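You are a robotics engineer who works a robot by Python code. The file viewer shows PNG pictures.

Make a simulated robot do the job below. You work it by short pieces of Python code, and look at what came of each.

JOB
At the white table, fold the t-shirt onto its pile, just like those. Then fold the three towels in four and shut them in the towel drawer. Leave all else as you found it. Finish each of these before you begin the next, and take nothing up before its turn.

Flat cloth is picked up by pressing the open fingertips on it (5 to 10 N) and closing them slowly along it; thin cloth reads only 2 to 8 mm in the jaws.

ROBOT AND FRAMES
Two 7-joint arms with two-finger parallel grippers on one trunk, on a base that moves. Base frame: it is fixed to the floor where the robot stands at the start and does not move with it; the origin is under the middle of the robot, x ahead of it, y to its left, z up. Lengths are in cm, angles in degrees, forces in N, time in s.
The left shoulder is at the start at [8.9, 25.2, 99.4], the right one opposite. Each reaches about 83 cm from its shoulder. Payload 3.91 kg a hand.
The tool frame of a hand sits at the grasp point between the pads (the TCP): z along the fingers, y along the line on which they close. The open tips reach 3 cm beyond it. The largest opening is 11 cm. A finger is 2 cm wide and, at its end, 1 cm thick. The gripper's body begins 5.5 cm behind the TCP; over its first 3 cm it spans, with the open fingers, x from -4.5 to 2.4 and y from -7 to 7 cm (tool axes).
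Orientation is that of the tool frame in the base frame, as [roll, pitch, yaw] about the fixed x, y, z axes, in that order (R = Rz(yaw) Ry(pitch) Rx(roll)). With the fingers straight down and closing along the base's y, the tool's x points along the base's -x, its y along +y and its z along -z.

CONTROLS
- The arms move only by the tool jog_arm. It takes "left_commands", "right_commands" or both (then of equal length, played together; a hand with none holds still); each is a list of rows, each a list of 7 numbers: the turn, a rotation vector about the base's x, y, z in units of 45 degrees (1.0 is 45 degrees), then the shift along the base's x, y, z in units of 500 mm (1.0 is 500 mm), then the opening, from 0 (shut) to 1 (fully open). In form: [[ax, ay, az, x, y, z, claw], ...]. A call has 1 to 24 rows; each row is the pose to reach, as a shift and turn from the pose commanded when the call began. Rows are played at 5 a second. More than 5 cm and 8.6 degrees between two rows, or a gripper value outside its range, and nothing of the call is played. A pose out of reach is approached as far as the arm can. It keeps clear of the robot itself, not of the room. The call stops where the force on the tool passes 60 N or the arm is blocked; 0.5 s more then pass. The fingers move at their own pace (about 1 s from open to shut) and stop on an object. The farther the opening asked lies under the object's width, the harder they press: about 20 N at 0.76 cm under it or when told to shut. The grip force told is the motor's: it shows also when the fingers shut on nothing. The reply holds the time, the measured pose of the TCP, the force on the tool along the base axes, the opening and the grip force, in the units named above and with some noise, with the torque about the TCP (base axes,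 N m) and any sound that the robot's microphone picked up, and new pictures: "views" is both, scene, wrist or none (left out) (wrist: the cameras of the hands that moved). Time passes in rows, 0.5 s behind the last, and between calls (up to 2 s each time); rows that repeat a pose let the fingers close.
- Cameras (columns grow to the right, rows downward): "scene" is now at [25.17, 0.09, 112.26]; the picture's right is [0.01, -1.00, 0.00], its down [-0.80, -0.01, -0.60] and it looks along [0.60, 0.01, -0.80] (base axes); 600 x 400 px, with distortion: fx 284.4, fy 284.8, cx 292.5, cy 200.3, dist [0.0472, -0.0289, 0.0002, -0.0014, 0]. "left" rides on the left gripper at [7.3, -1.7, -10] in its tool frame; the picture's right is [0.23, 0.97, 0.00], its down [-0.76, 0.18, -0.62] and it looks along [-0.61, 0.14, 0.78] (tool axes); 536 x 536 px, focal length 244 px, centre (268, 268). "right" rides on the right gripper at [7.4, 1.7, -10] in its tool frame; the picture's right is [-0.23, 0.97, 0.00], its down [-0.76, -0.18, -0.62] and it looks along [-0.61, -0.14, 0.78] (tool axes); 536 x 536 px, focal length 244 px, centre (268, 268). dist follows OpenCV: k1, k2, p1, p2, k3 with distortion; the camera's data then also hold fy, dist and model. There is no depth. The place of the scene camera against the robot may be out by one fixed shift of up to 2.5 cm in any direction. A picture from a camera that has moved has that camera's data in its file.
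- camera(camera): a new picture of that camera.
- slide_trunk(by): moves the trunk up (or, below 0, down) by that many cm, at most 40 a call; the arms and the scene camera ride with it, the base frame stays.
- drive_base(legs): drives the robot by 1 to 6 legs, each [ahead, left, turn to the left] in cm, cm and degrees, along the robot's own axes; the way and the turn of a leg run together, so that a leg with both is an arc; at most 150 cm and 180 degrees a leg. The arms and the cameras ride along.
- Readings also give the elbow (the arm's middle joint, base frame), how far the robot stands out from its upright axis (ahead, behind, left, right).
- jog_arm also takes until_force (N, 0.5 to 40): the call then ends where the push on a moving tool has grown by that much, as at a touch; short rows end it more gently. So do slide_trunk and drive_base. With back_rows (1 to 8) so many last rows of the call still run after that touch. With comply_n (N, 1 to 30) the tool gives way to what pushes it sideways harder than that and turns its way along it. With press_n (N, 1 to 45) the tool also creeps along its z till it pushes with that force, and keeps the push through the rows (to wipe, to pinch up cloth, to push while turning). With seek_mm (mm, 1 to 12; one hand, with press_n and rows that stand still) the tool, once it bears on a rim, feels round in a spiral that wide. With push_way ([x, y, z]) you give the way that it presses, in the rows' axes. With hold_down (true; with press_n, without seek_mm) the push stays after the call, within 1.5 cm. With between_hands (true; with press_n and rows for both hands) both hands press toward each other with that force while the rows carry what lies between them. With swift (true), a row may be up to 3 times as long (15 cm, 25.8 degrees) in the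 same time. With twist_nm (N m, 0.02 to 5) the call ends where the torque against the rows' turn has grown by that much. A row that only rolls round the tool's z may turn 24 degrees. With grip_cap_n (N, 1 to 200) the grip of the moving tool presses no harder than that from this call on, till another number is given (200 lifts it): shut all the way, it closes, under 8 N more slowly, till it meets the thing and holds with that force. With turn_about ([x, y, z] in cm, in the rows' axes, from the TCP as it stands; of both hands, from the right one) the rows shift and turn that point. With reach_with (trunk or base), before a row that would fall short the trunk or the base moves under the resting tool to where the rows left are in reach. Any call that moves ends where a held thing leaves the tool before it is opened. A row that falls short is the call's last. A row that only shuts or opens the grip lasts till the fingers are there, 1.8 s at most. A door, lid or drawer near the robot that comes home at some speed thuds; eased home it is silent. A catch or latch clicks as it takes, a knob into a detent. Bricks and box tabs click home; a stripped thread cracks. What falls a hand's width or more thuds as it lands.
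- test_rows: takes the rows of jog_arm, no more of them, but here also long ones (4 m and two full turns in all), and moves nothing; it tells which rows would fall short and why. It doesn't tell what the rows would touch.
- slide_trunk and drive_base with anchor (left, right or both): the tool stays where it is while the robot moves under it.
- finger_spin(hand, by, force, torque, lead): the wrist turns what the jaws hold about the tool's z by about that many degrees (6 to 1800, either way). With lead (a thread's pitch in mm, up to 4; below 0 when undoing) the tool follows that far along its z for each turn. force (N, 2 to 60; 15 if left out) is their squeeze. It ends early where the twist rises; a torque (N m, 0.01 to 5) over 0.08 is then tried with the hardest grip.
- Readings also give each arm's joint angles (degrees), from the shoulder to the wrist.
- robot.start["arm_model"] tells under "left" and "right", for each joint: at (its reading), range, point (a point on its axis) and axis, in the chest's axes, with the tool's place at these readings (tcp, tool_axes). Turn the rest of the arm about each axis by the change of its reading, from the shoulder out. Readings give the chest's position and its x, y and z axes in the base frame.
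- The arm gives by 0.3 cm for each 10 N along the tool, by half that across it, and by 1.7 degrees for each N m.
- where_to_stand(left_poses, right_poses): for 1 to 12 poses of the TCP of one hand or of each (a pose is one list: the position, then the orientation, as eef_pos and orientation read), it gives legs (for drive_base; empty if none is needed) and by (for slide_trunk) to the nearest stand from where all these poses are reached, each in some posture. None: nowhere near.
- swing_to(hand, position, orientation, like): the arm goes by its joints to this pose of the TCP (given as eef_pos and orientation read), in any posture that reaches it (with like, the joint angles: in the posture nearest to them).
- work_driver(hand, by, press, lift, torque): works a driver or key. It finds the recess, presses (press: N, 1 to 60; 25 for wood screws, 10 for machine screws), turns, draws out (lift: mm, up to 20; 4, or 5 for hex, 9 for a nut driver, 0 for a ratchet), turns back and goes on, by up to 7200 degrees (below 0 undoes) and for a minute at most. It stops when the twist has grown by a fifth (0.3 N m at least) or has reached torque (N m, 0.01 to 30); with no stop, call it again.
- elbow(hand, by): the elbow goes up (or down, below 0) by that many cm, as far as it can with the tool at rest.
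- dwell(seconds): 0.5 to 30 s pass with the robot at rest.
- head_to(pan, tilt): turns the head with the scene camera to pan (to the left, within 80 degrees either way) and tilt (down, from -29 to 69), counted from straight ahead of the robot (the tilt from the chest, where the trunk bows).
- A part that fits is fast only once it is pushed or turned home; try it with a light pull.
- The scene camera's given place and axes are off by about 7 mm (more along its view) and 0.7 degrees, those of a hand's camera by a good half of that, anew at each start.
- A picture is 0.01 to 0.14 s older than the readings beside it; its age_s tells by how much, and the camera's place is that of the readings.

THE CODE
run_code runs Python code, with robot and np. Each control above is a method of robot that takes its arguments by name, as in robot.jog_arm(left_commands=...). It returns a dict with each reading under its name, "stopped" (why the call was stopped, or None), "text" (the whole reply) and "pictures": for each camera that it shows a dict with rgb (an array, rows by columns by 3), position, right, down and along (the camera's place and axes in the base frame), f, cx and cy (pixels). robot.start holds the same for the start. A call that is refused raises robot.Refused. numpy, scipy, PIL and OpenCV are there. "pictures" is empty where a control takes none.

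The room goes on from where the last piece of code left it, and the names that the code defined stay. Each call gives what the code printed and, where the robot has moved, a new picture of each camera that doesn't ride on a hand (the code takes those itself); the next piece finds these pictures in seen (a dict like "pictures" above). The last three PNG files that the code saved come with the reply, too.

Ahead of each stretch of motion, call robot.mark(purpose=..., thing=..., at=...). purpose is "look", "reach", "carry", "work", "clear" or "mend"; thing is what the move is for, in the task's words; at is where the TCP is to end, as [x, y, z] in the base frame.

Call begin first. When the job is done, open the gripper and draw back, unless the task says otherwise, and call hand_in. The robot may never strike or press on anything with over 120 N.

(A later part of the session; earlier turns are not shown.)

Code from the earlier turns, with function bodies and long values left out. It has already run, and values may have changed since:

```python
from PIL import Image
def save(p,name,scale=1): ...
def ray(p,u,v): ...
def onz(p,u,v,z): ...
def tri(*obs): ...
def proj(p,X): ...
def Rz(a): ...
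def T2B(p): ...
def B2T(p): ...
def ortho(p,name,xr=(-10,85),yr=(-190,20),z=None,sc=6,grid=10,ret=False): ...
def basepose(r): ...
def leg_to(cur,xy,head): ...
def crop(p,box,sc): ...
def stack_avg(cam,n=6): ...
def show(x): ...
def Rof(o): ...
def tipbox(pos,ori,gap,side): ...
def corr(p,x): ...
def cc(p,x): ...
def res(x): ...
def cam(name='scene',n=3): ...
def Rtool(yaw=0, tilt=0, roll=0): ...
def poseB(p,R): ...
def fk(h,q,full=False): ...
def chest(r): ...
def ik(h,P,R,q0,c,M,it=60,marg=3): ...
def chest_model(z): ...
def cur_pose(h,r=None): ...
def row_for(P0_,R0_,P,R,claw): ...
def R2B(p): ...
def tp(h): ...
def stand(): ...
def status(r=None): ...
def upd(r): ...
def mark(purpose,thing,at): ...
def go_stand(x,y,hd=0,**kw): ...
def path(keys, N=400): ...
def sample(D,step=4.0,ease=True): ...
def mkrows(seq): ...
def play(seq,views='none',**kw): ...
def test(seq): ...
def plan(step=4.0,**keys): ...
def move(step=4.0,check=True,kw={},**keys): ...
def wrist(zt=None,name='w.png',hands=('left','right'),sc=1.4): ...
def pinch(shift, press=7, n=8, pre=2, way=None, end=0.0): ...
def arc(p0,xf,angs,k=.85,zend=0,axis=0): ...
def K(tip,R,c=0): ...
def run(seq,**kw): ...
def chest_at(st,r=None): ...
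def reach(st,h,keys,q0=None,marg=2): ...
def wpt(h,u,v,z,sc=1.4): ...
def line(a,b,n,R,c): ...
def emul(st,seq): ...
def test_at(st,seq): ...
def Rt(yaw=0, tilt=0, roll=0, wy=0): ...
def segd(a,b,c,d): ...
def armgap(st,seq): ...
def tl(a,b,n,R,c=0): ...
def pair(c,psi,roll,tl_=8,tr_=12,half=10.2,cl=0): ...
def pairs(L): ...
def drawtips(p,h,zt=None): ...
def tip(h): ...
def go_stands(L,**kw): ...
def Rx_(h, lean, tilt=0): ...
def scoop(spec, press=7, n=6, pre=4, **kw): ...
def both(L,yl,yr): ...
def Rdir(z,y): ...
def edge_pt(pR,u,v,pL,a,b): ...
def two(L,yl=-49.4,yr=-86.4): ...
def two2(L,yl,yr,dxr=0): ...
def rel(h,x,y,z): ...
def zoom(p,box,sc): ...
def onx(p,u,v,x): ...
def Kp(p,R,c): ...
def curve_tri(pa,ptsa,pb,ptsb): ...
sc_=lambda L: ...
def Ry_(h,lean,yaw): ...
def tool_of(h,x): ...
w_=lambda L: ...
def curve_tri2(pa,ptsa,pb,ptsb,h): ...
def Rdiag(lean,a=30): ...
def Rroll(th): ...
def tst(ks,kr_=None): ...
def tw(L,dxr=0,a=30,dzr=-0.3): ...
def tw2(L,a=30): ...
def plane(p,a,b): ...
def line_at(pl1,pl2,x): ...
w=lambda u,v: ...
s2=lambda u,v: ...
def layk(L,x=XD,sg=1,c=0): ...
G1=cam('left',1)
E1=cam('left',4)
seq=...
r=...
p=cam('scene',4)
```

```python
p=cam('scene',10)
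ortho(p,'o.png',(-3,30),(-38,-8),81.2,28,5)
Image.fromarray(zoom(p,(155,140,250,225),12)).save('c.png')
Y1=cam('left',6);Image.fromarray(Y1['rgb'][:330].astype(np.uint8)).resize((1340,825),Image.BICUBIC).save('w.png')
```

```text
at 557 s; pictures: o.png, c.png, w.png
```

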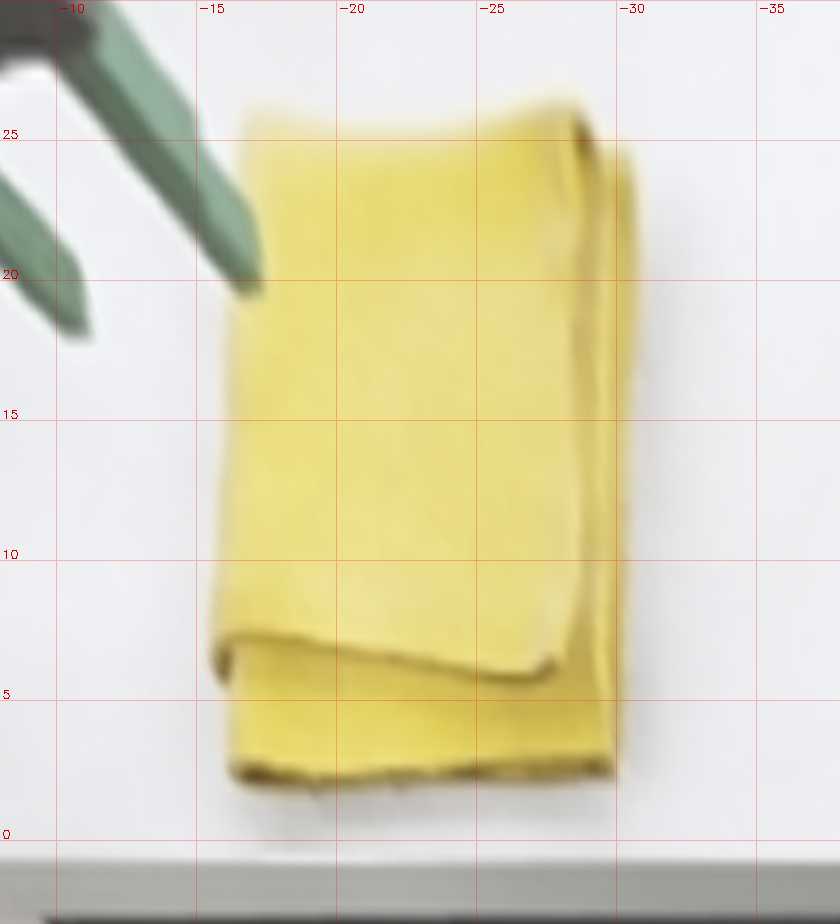

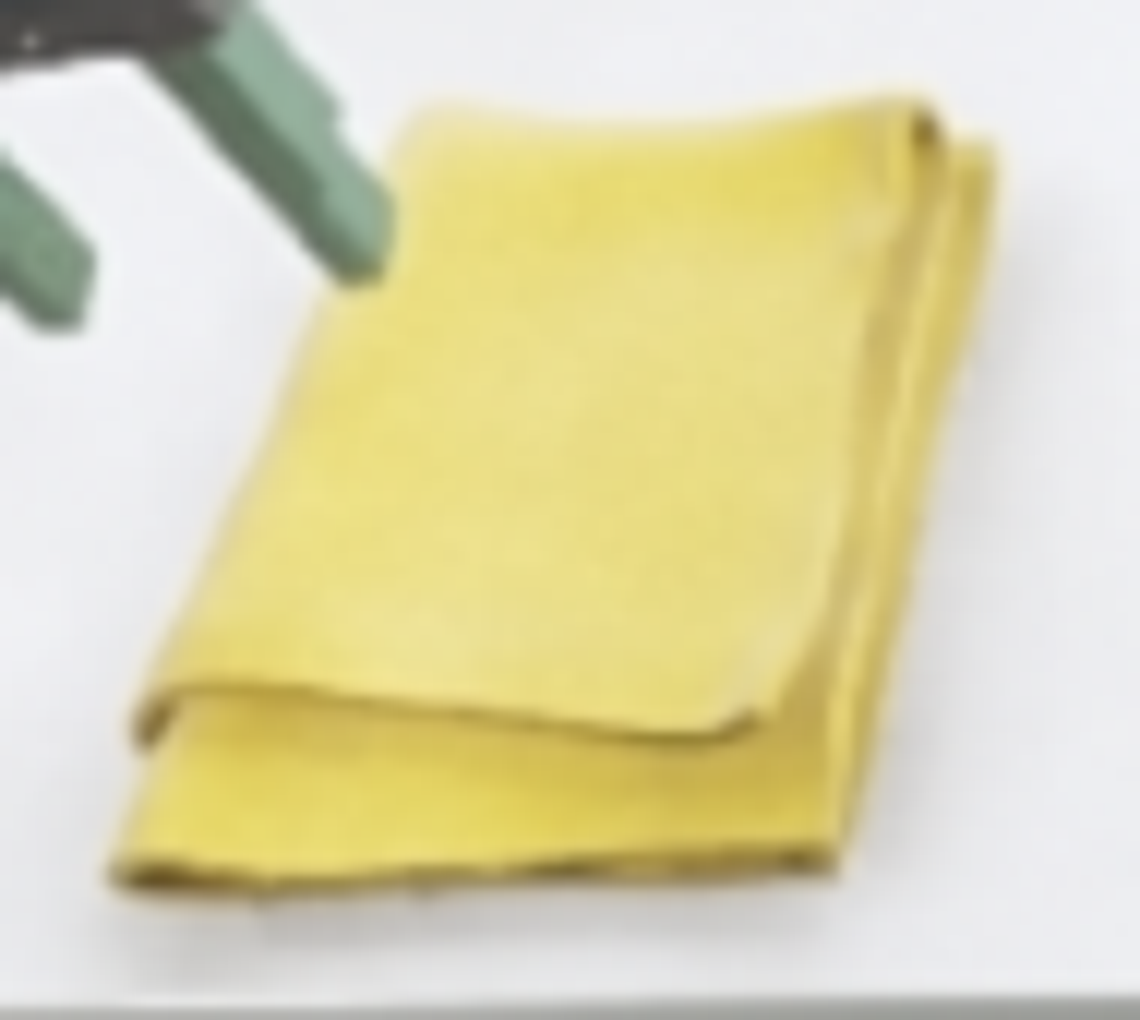

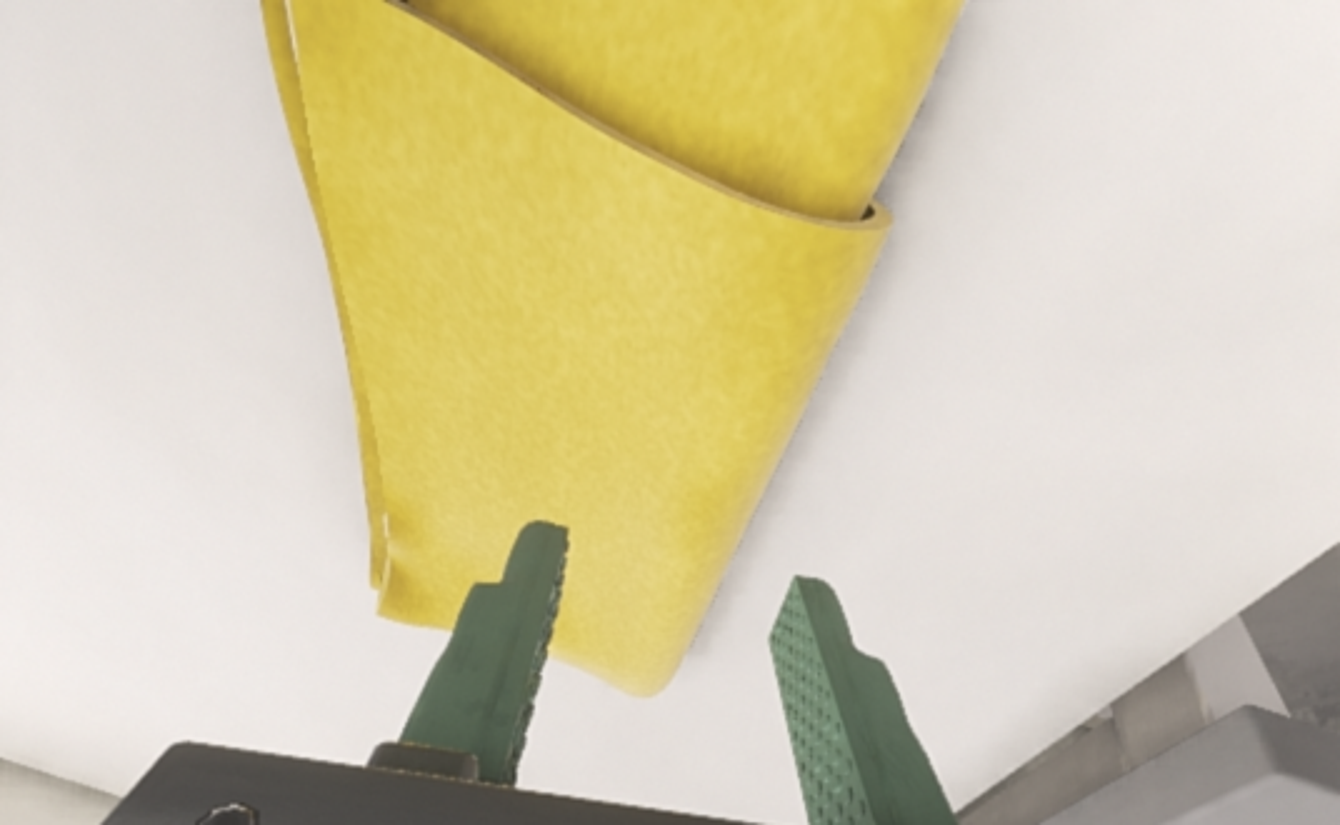

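```python
for uv in [(450,770),(478,828),(540,790),(555,290),(1243,762),(1195,245)]:
    print(np.round(B2T(onz(p,110+uv[0]/8-.5,250+uv[1]/8-.5,65.6)),1),end=' ')
mark('carry','orange towel onto the green one in the drawer',[-15,-37,71.3])
r=move(step=4,left=[K([3,-16,94],Rt(0,8,-5),0.4),K([-9,-14,99],Rt(0,0,0),0.35)],right=[K([-14.5,-55,99.5],Rt(0,0,0),0),K([-15,-41,98],Rt(0,0,0),0)])
if r: go_stand(-57.8,-21,0)
status()
p=cam('scene',1);E1=cam('right',1)
Image.fromarray(np.hstack([zoom(p,(200,190,380,370),5),np.array(Image.fromarray(zoom(E1,(160,40,340,220),5)))])).save('c.png')
```

```text
[-21.5 -18.5  65.6] [-22.9 -19.6  65.6] [-22.  -21.   65.6] [ -8.  -17.8  65.6] [-21.8 -39.6  65.6] [ -7.  -37.3  65.6] 9 rows; every row is in reach
>> ["left joints allow a turn about the tool's z of: [220.0, -120.0]", "right joints allow a turn about the tool's z of: [80.0, -250.0]"]
l p [ -8.87   8.61 101.96] zdir [ 0.01  0.   -1.  ] ydir [-0.01  1.    0.  ] F [ 0.25 -0.66 -0.3 ] gap 3.85 gf 0.1 q [95.3, 53.6, -67.5, 103.2, 83.3, -101.9, 47.4]
r p [-14.89 -18.51 101.04] zdir [-0.  0. -1.] ydir [-0.  1.  0.] F [-0.36 -0.06 -0.4 ] gap 1.22 gf 18.9 q [108.8, 8.6, -87.3, 95.0, 88.8, -92.4, 86.0]
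t 562.4 stand [-57.99 -21.53   0.02] chestz 120.15 stopped None {}
at 563 s; pictures: scene, c.png
```

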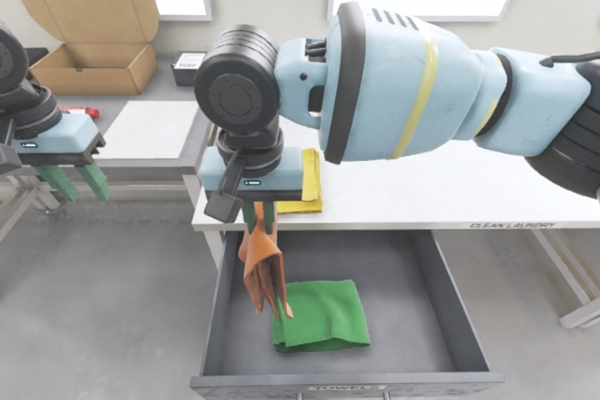

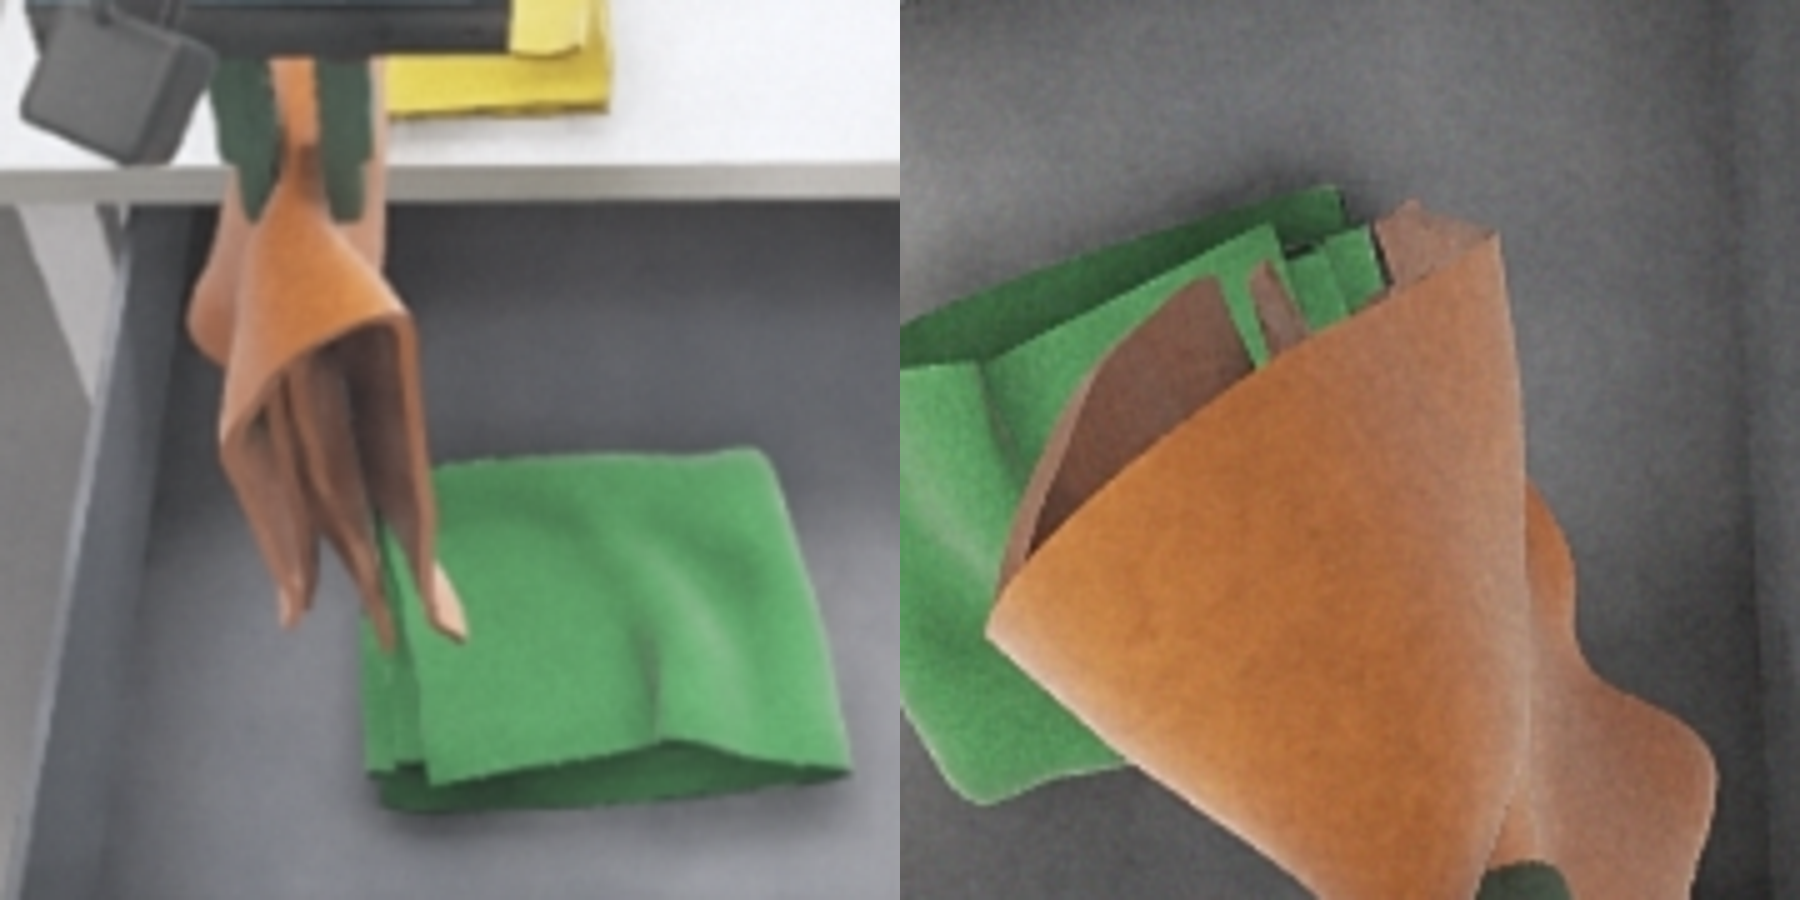

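```python
r=move(step=1.8,right=layk([(-17,90,0),(-17.4,86.6,0),(-19.5,85,2),(-23.5,82.8,7),(-28,78.7,16),(-33.3,73.2,27),(-37.2,69.3,36)],x=-15.2))
status()
p=cam('scene',4);E1=cam('right',4)
Image.fromarray(zoom(p,(260,260,400,370),10)).save('c.png')
Image.fromarray(zoom(E1,(150,0,450,260),4)).save('c2.png')
```

```text
24 rows; every row is in reach
>> ["right joints allow a turn about the tool's z of: [150.0, -190.0]"]
l p [ -8.88   8.7  101.93] zdir [ 0.01  0.   -1.  ] ydir [-0.01  1.    0.  ] F [ 0.07 -0.58 -0.2 ] gap 3.85 gf 0.0 q [95.3, 53.6, -67.5, 103.2, 83.3, -101.9, 47.4]
r p [-15.15 -38.84  71.68] zdir [ 0.    0.59 -0.81] ydir [-0.    0.81  0.59] F [0.79 0.3  0.1 ] gap 1.22 gf 19.2 q [70.2, 45.9, -90.5, 88.6, 97.3, -38.0, 25.6]
t 570.3 stand [-57.99 -21.5    0.02] chestz 120.14 stopped None {}
at 570 s; pictures: scene, c.png, c2.png
```

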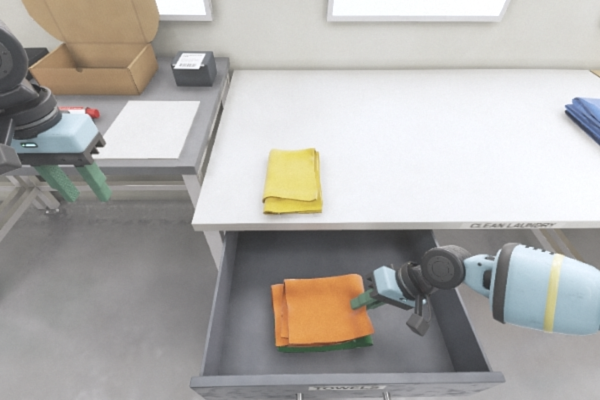

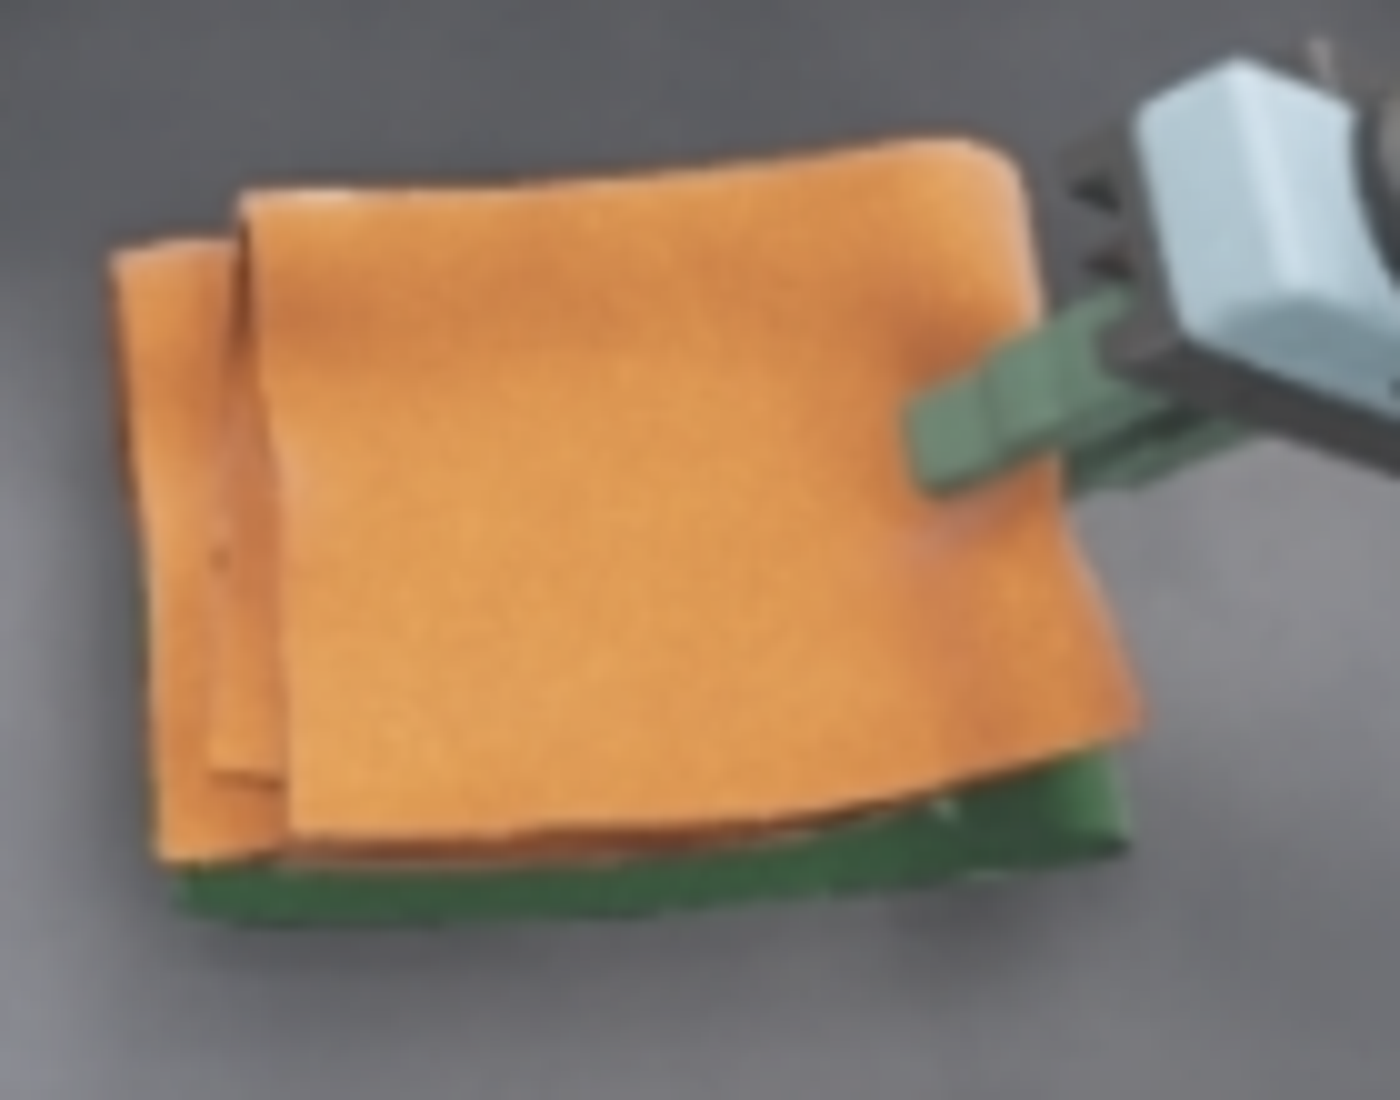

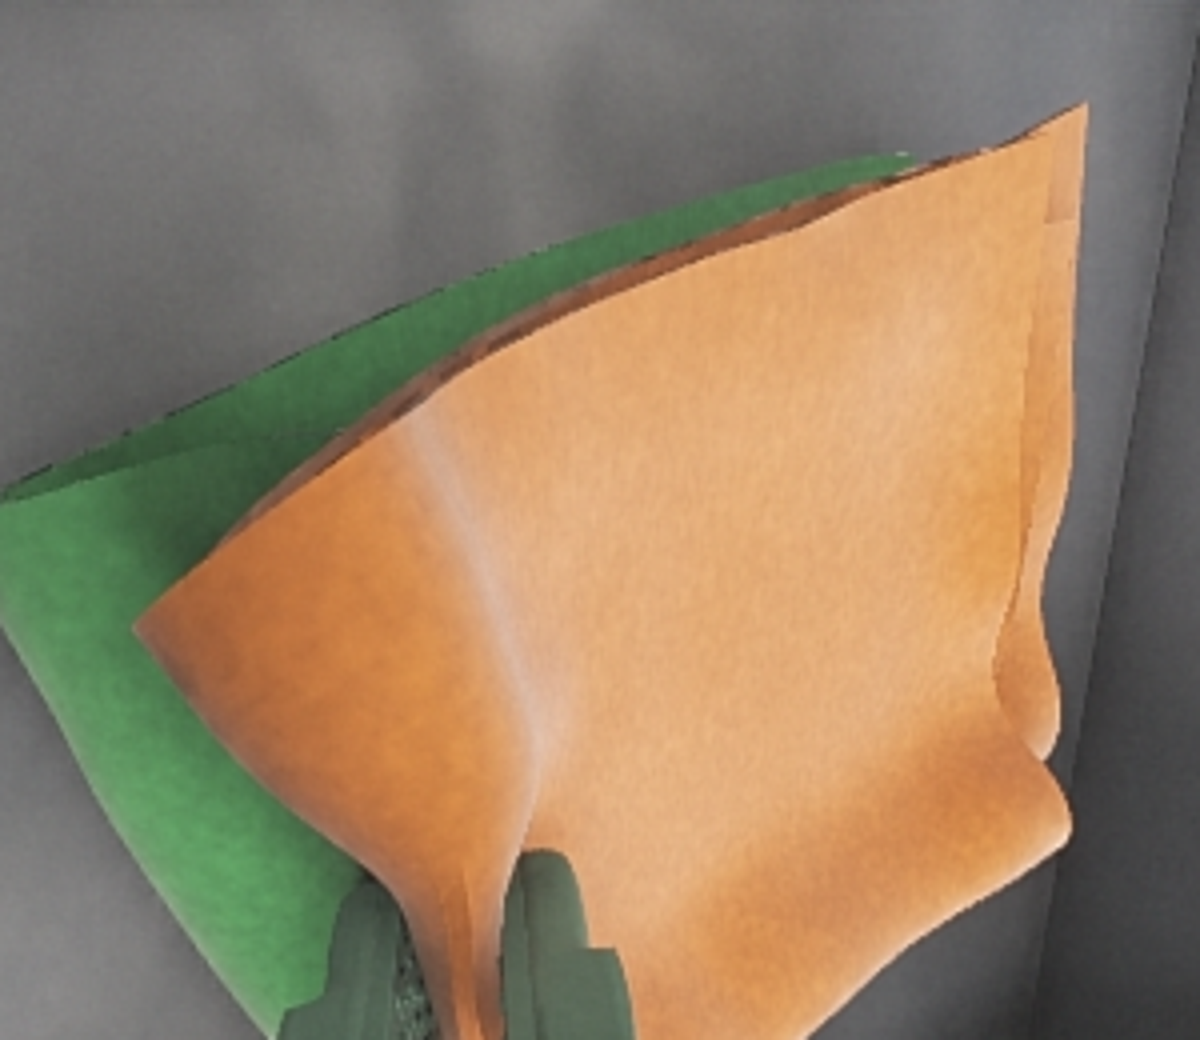

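```python
mark('clear','orange towel',[-15,-46,90])
X_=-15.2
seq={'right':layk([(-37.2,69.3,36)],X_,c=0.24)+layk([(-37.4,69.6,35),(-37.4,69.6,35)],X_,c=0.36)+layk([(-38.8,69.9,33),(-40.3,70.5,30),(-41.6,72.3,26),(-42.3,75.5,20),(-43,80,13),(-44,84.5,7)],X_,c=0.36)}
r=run(seq)
status()
p=cam('scene',6);E1=cam('right',4)
Image.fromarray(zoom(p,(260,260,400,370),10)).save('c.png')
Image.fromarray(zoom(E1,(200,0,500,260),4)).save('c2.png')
```

```text
9 rows; every row is in reach
>> ["right joints allow a turn about the tool's z of: [110.0, -230.0]"]
l p [ -8.88   8.7  101.89] zdir [ 0.01  0.   -1.  ] ydir [-0.01  1.    0.  ] F [-0.11 -0.72 -0.5 ] gap 3.85 gf 0.0 q [95.4, 53.6, -67.5, 103.2, 83.3, -101.9, 47.5]
r p [-15.21 -44.44  87.6 ] zdir [ 0.    0.12 -0.99] ydir [0.   0.99 0.12] F [ 0.18 -0.08  0.2 ] gap 3.92 gf 0.0 q [96.3, 53.5, -95.9, 113.6, 78.6, -71.7, 61.4]
t 572.7 stand [-57.99 -21.5    0.02] chestz 120.09 stopped None {}
at 573 s; pictures: scene, c.png, c2.png
```

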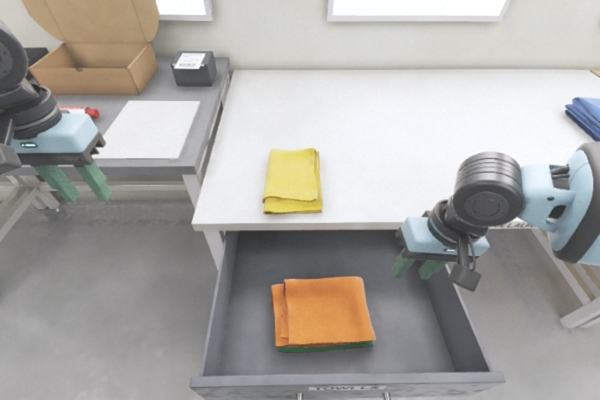

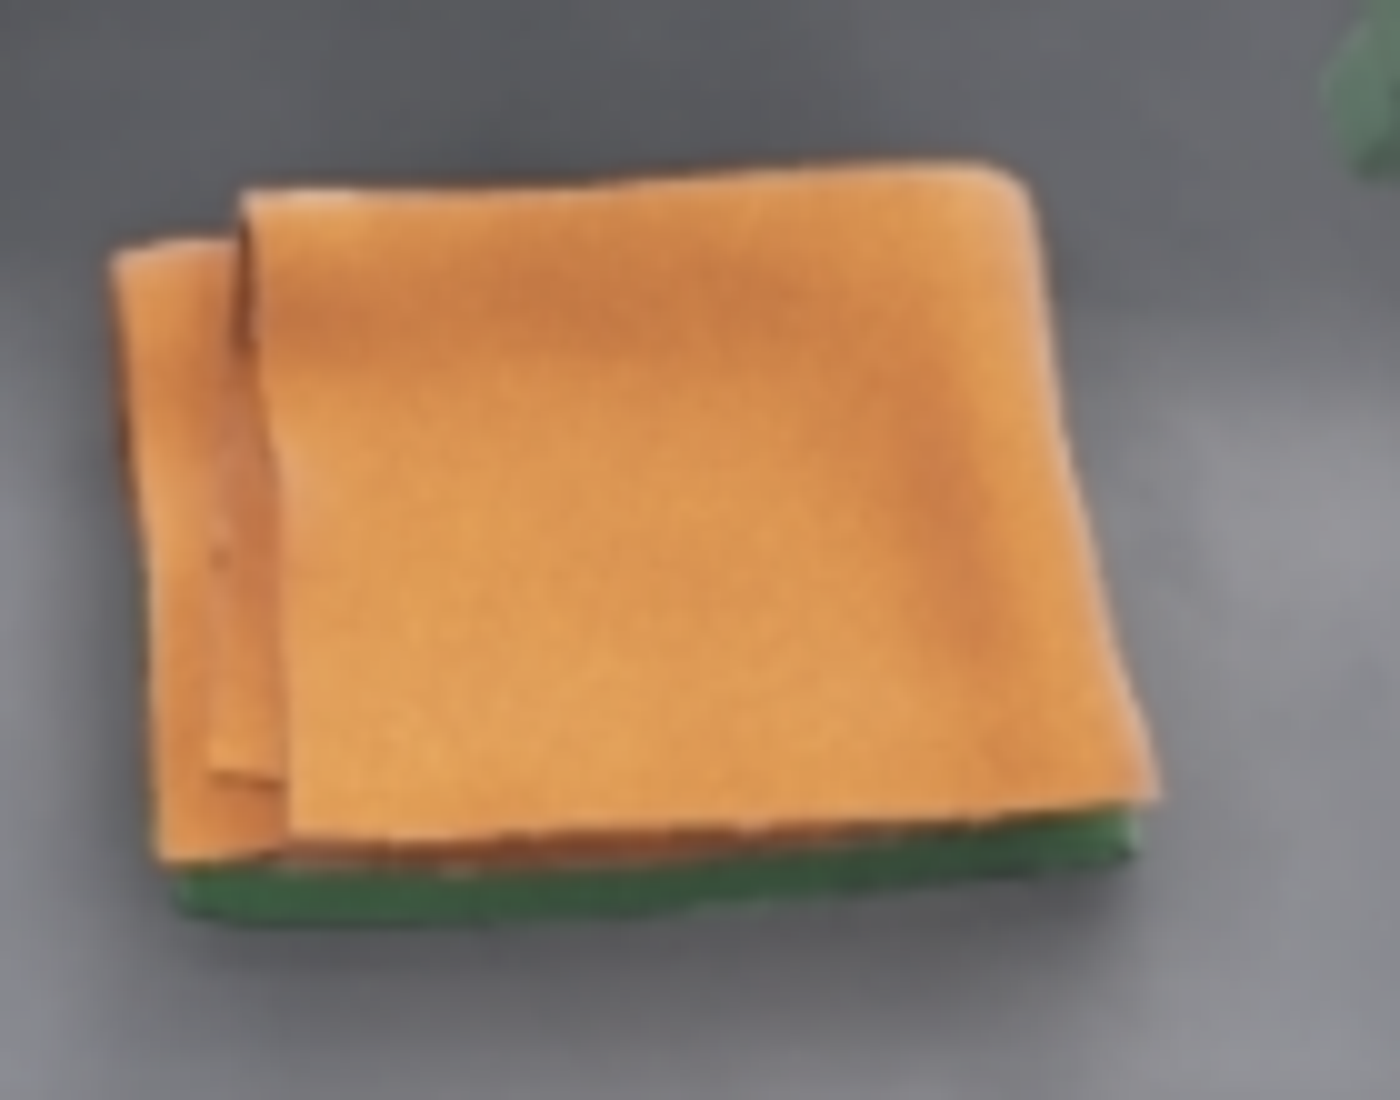

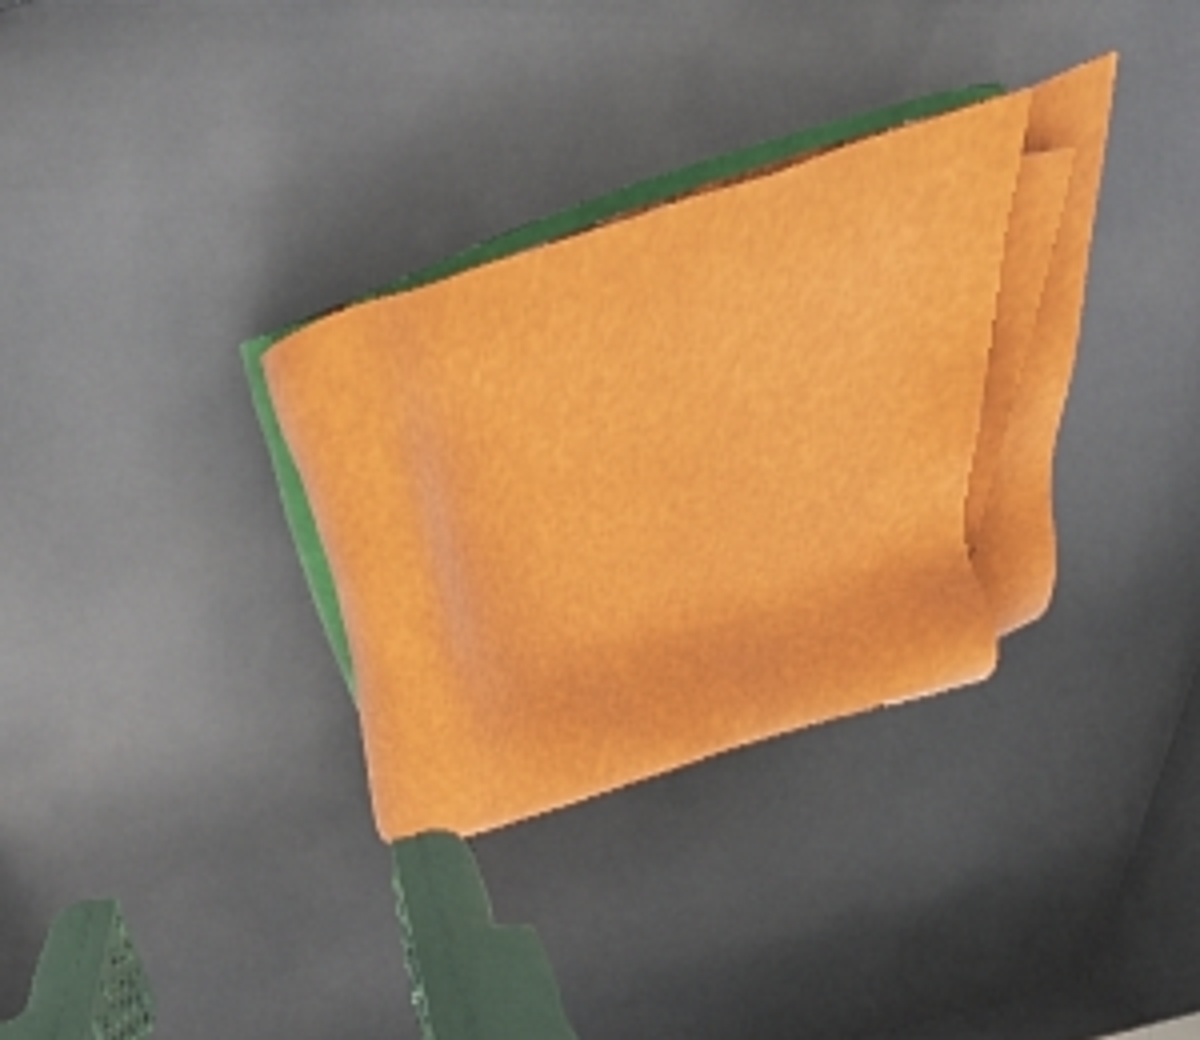

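```python
p=cam('scene',16);E1=cam('right',16)
a=zoom(p,(268,325,330,360),22).astype(float);b=zoom(E1,(385,0,499,65),12).astype(float)
f=lambda z:np.clip((z/255)**0.7*255,0,255).astype(np.uint8)
Image.fromarray(np.vstack([f(a),f(b)[:,:a.shape[1]]])).save('c.png')
```

```text
at 573 s; pictures: c.png
```

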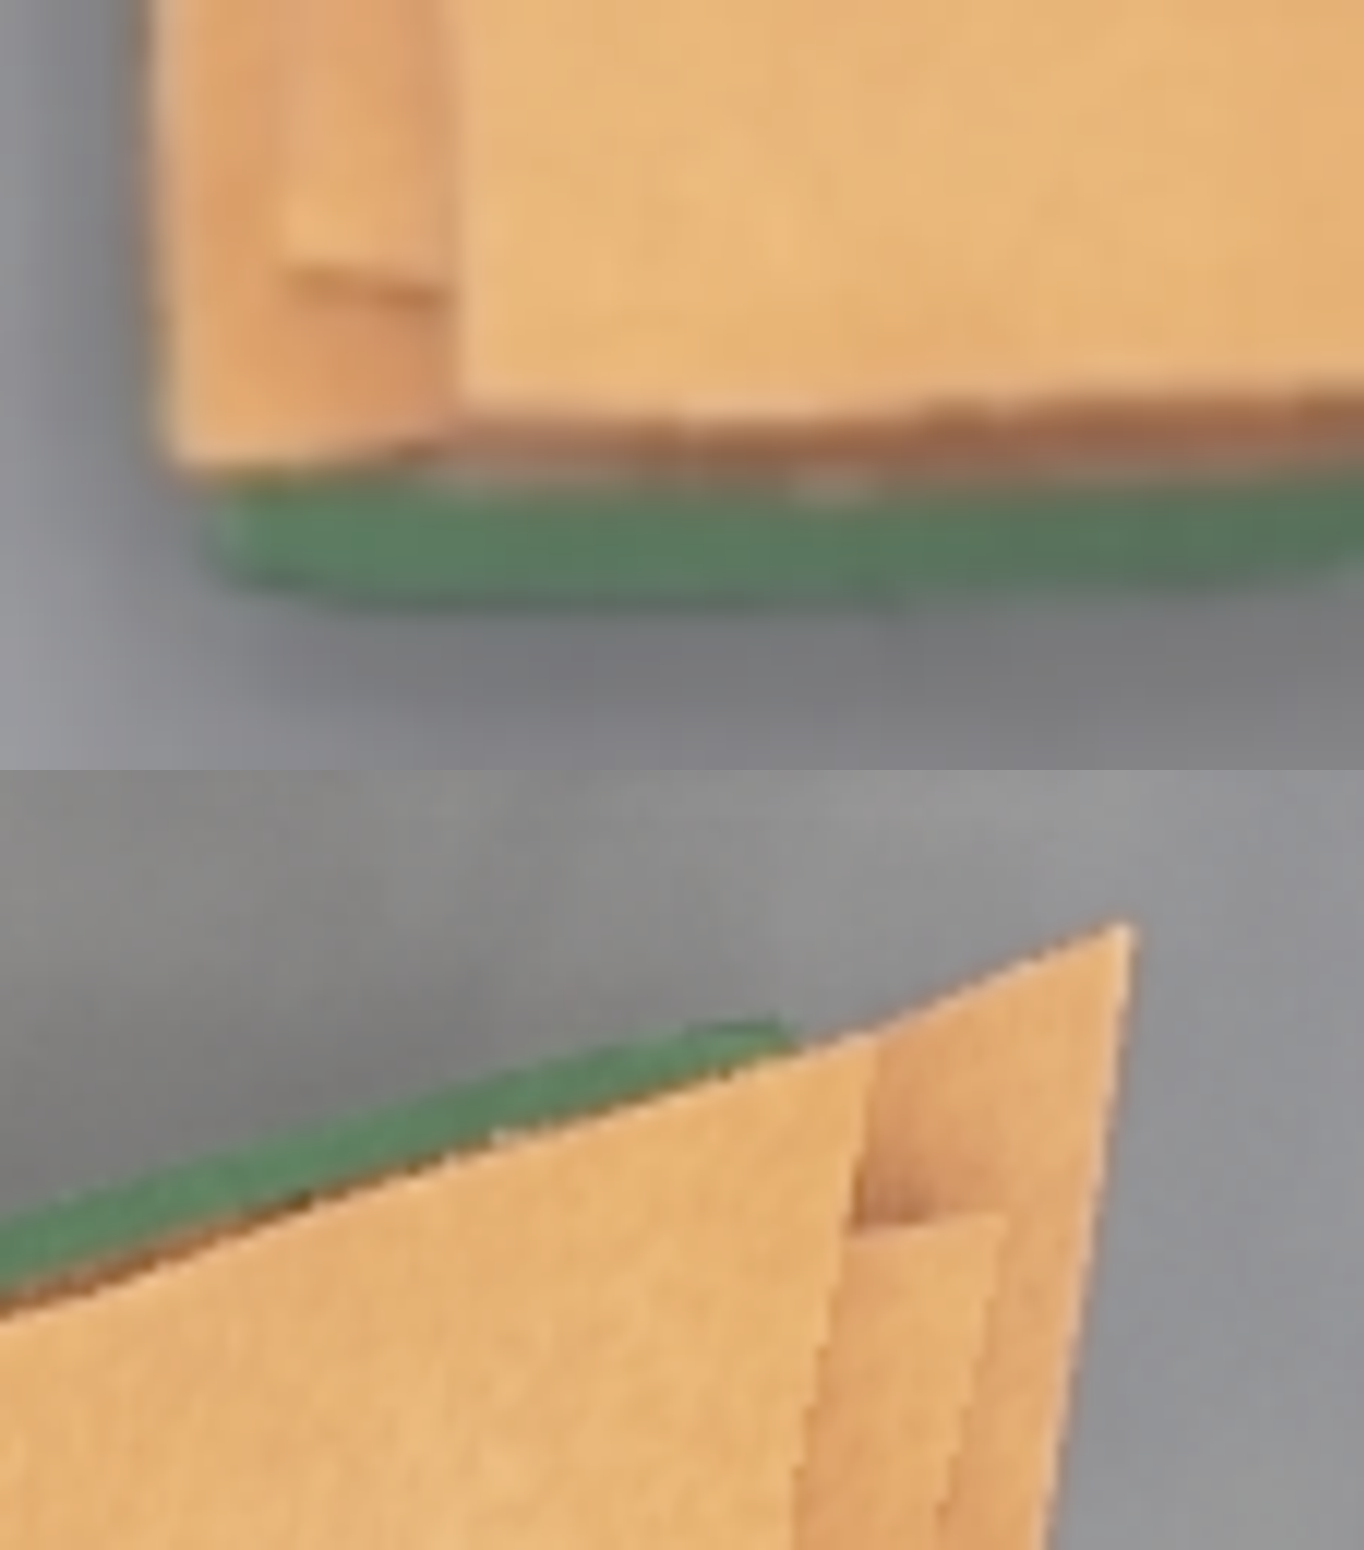

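```python
for uv,z in [((245,200),68),((290,835),67.6),((113,255),67),((160,860),67),((1158,798),67.5),((1030,190),68)]:
    print(np.round(B2T(onz(p,260+uv[0]/10-.5,260+uv[1]/10-.5,z)),1),end=' ')
mark('mend','orange towel: even its ends',[-15,-26,70])
R=Rt(0,0,0)
r=move(step=3.5,right=[K([-15.2,-35,79],Rt(0,0,3),0.3),K([-15.2,-26.3,72],R,0.28),K([-15.2,-26,68.3],R,0.28)])
t0=tip('right')
r=play({'right':[K(t0,R,0.28)]*5},press_n=2.5,push_way=[0,0,-1.])
status()
wrist(None,'w.png',hands=('right',),sc=2)
```

```text
[ -7.9 -21.   68. ] [-21.9 -22.   67.6] [ -8.8 -17.8  67. ] [-22.2 -19.3  67. ] [-21.3 -40.4  67.5] [ -7.9 -40.1  68. ] 9 rows; every row is in reach
>> ["right joints allow a turn about the tool's z of: [140.0, -250.0]"]
>> ["right joints allow a turn about the tool's z of: [140.0, -250.0]"]
l p [ -8.88   8.7  101.93] zdir [ 0.01  0.   -1.  ] ydir [-0.01  1.    0.  ] F [-0.25 -0.55  0.1 ] gap 3.85 gf 0.0 q [95.4, 53.6, -67.5, 103.2, 83.3, -101.9, 47.4]
r p [-15.26 -25.95  70.86] zdir [ 0. -0. -1.] ydir [-0.  1. -0.] F [-0.18  0.08  0.6 ] gap 3.02 gf 0.1 q [81.6, 14.3, -103.6, 81.5, 63.3, -67.3, 75.8]
t 576.2 stand [-57.99 -21.5    0.02] chestz 120.13 stopped None {}
at 576 s; pictures: scene, w.png
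```

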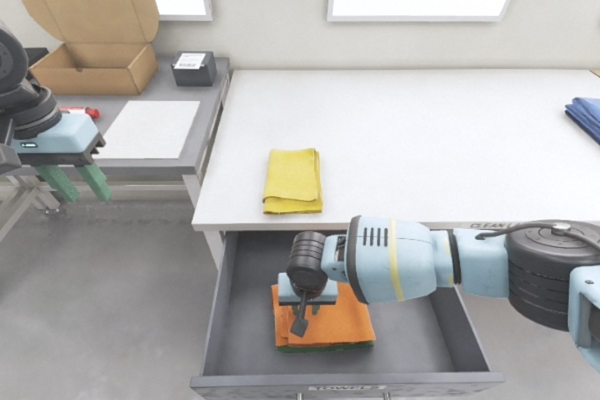

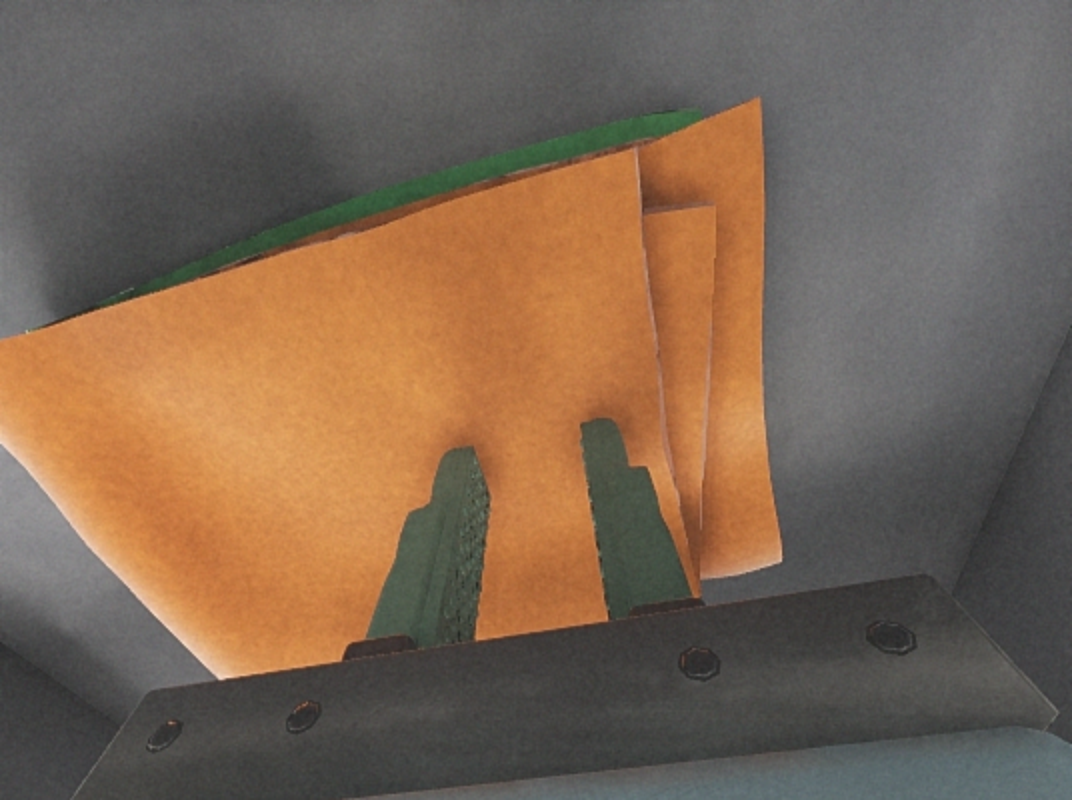

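```python
t0=tip('right');t1=t0+[0,0,-0.6]
play({'right':[K(t1,R,0.28)]})
r=scoop({'right':([0,1.15,0],None)},press=2.5,pre=2)
status()
wrist(None,'w.png',hands=('right',),sc=2)
p=cam('scene',4)
Image.fromarray(zoom(p,(260,260,400,370),8)).save('c.png')
```

```text
>> ["right joints allow a turn about the tool's z of: [140.0, -250.0]"]
>> ["right joints allow a turn about the tool's z of: [140.0, -250.0]"]
l p [ -8.88   8.68 101.93] zdir [ 0.01  0.   -1.  ] ydir [-0.01  1.    0.  ] F [-0.29 -0.64  0.3 ] gap 3.85 gf 0.1 q [95.4, 53.6, -67.5, 103.2, 83.3, -101.9, 47.4]
r p [-15.26 -24.83  70.17] zdir [ 0.  0. -1.] ydir [0. 1. 0.] F [-0.33 -0.73  1.8 ] gap 0.0 gf 16.2 q [80.5, 12.4, -103.2, 79.0, 62.9, -66.9, 75.9]
t 578.7 stand [-57.99 -21.5    0.02] chestz 120.13 stopped None {}
at 579 s; pictures: scene, w.png, c.png
```

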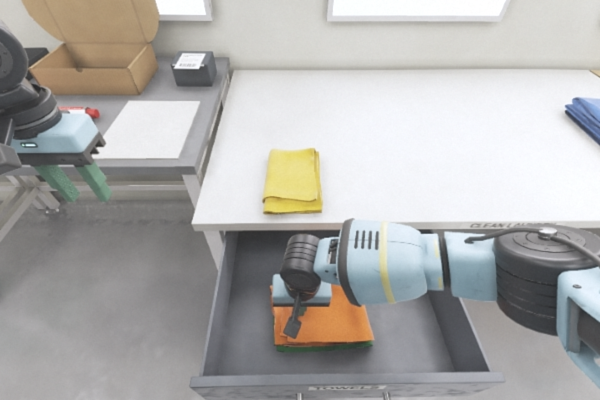

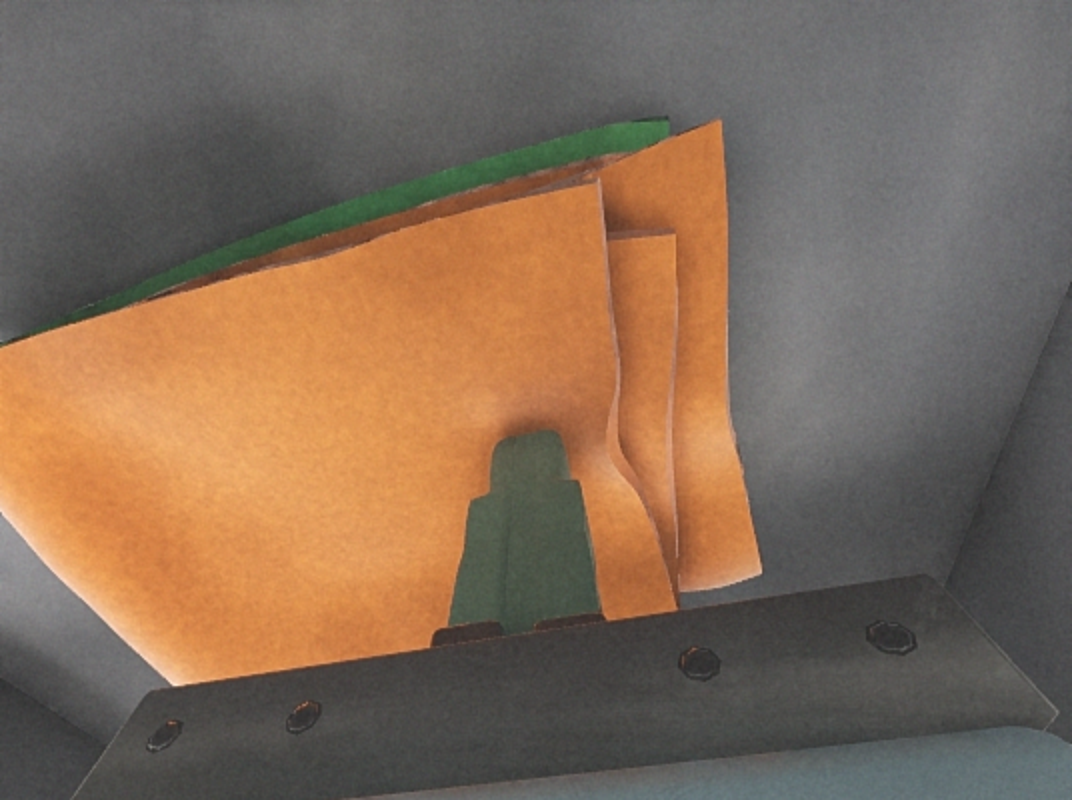

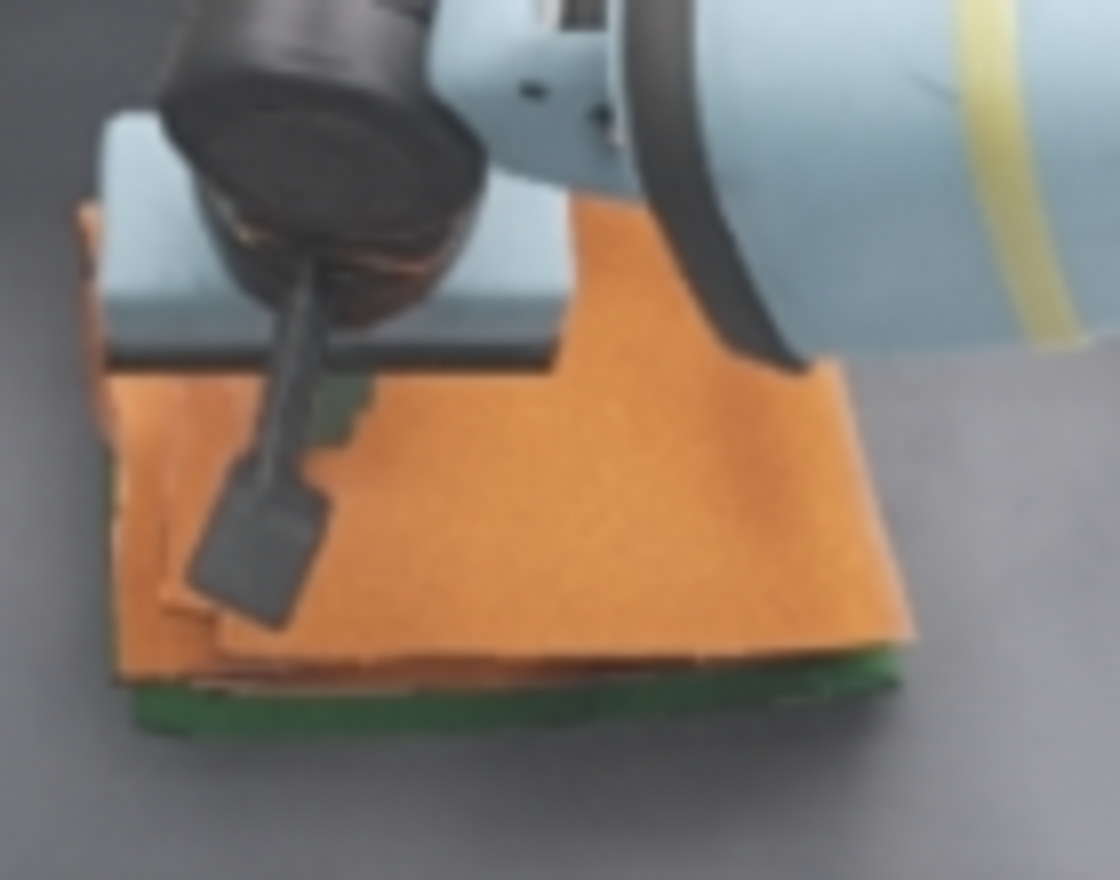

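```python
t0=tip('right');a=np.array([-15.2,-26.4,67.0])
play({'right':[K(t0+[0,0,1.2],R,0.0),K(t0+[0,-0.8,1.6],R,0.2),K(a+[0,0,1.5],R,0.36),K(a+[0,0,0.7],R,0.36),K(a,R,0.36)]})
r=scoop({'right':([0,1.4,0],None)},press=6,pre=4)
status()
wrist(None,'w.png',hands=('right',),sc=2)
p=cam('scene',4)
Image.fromarray(zoom(p,(260,260,400,370),8)).save('c.png')
```

```text
>> ["right joints allow a turn about the tool's z of: [140.0, -250.0]"]
>> ["right joints allow a turn about the tool's z of: [140.0, -250.0]"]
l p [ -8.9    8.68 101.94] zdir [ 0.01  0.   -1.  ] ydir [-0.01  1.    0.  ] F [-0.26 -0.32  0.  ] gap 3.85 gf 0.0 q [95.4, 53.6, -67.5, 103.2, 83.3, -101.9, 47.4]
r p [-15.18 -25.01  69.76] zdir [ 0.   -0.01 -1.  ] ydir [-0.    1.   -0.01] F [ 0.03 -1.88  5.9 ] gap 0.79 gf 9.8 q [79.7, 12.2, -102.5, 77.9, 62.3, -67.5, 74.7]
t 582.6 stand [-57.99 -21.5    0.02] chestz 120.13 stopped None {}
at 583 s; pictures: scene, w.png, c.png
```

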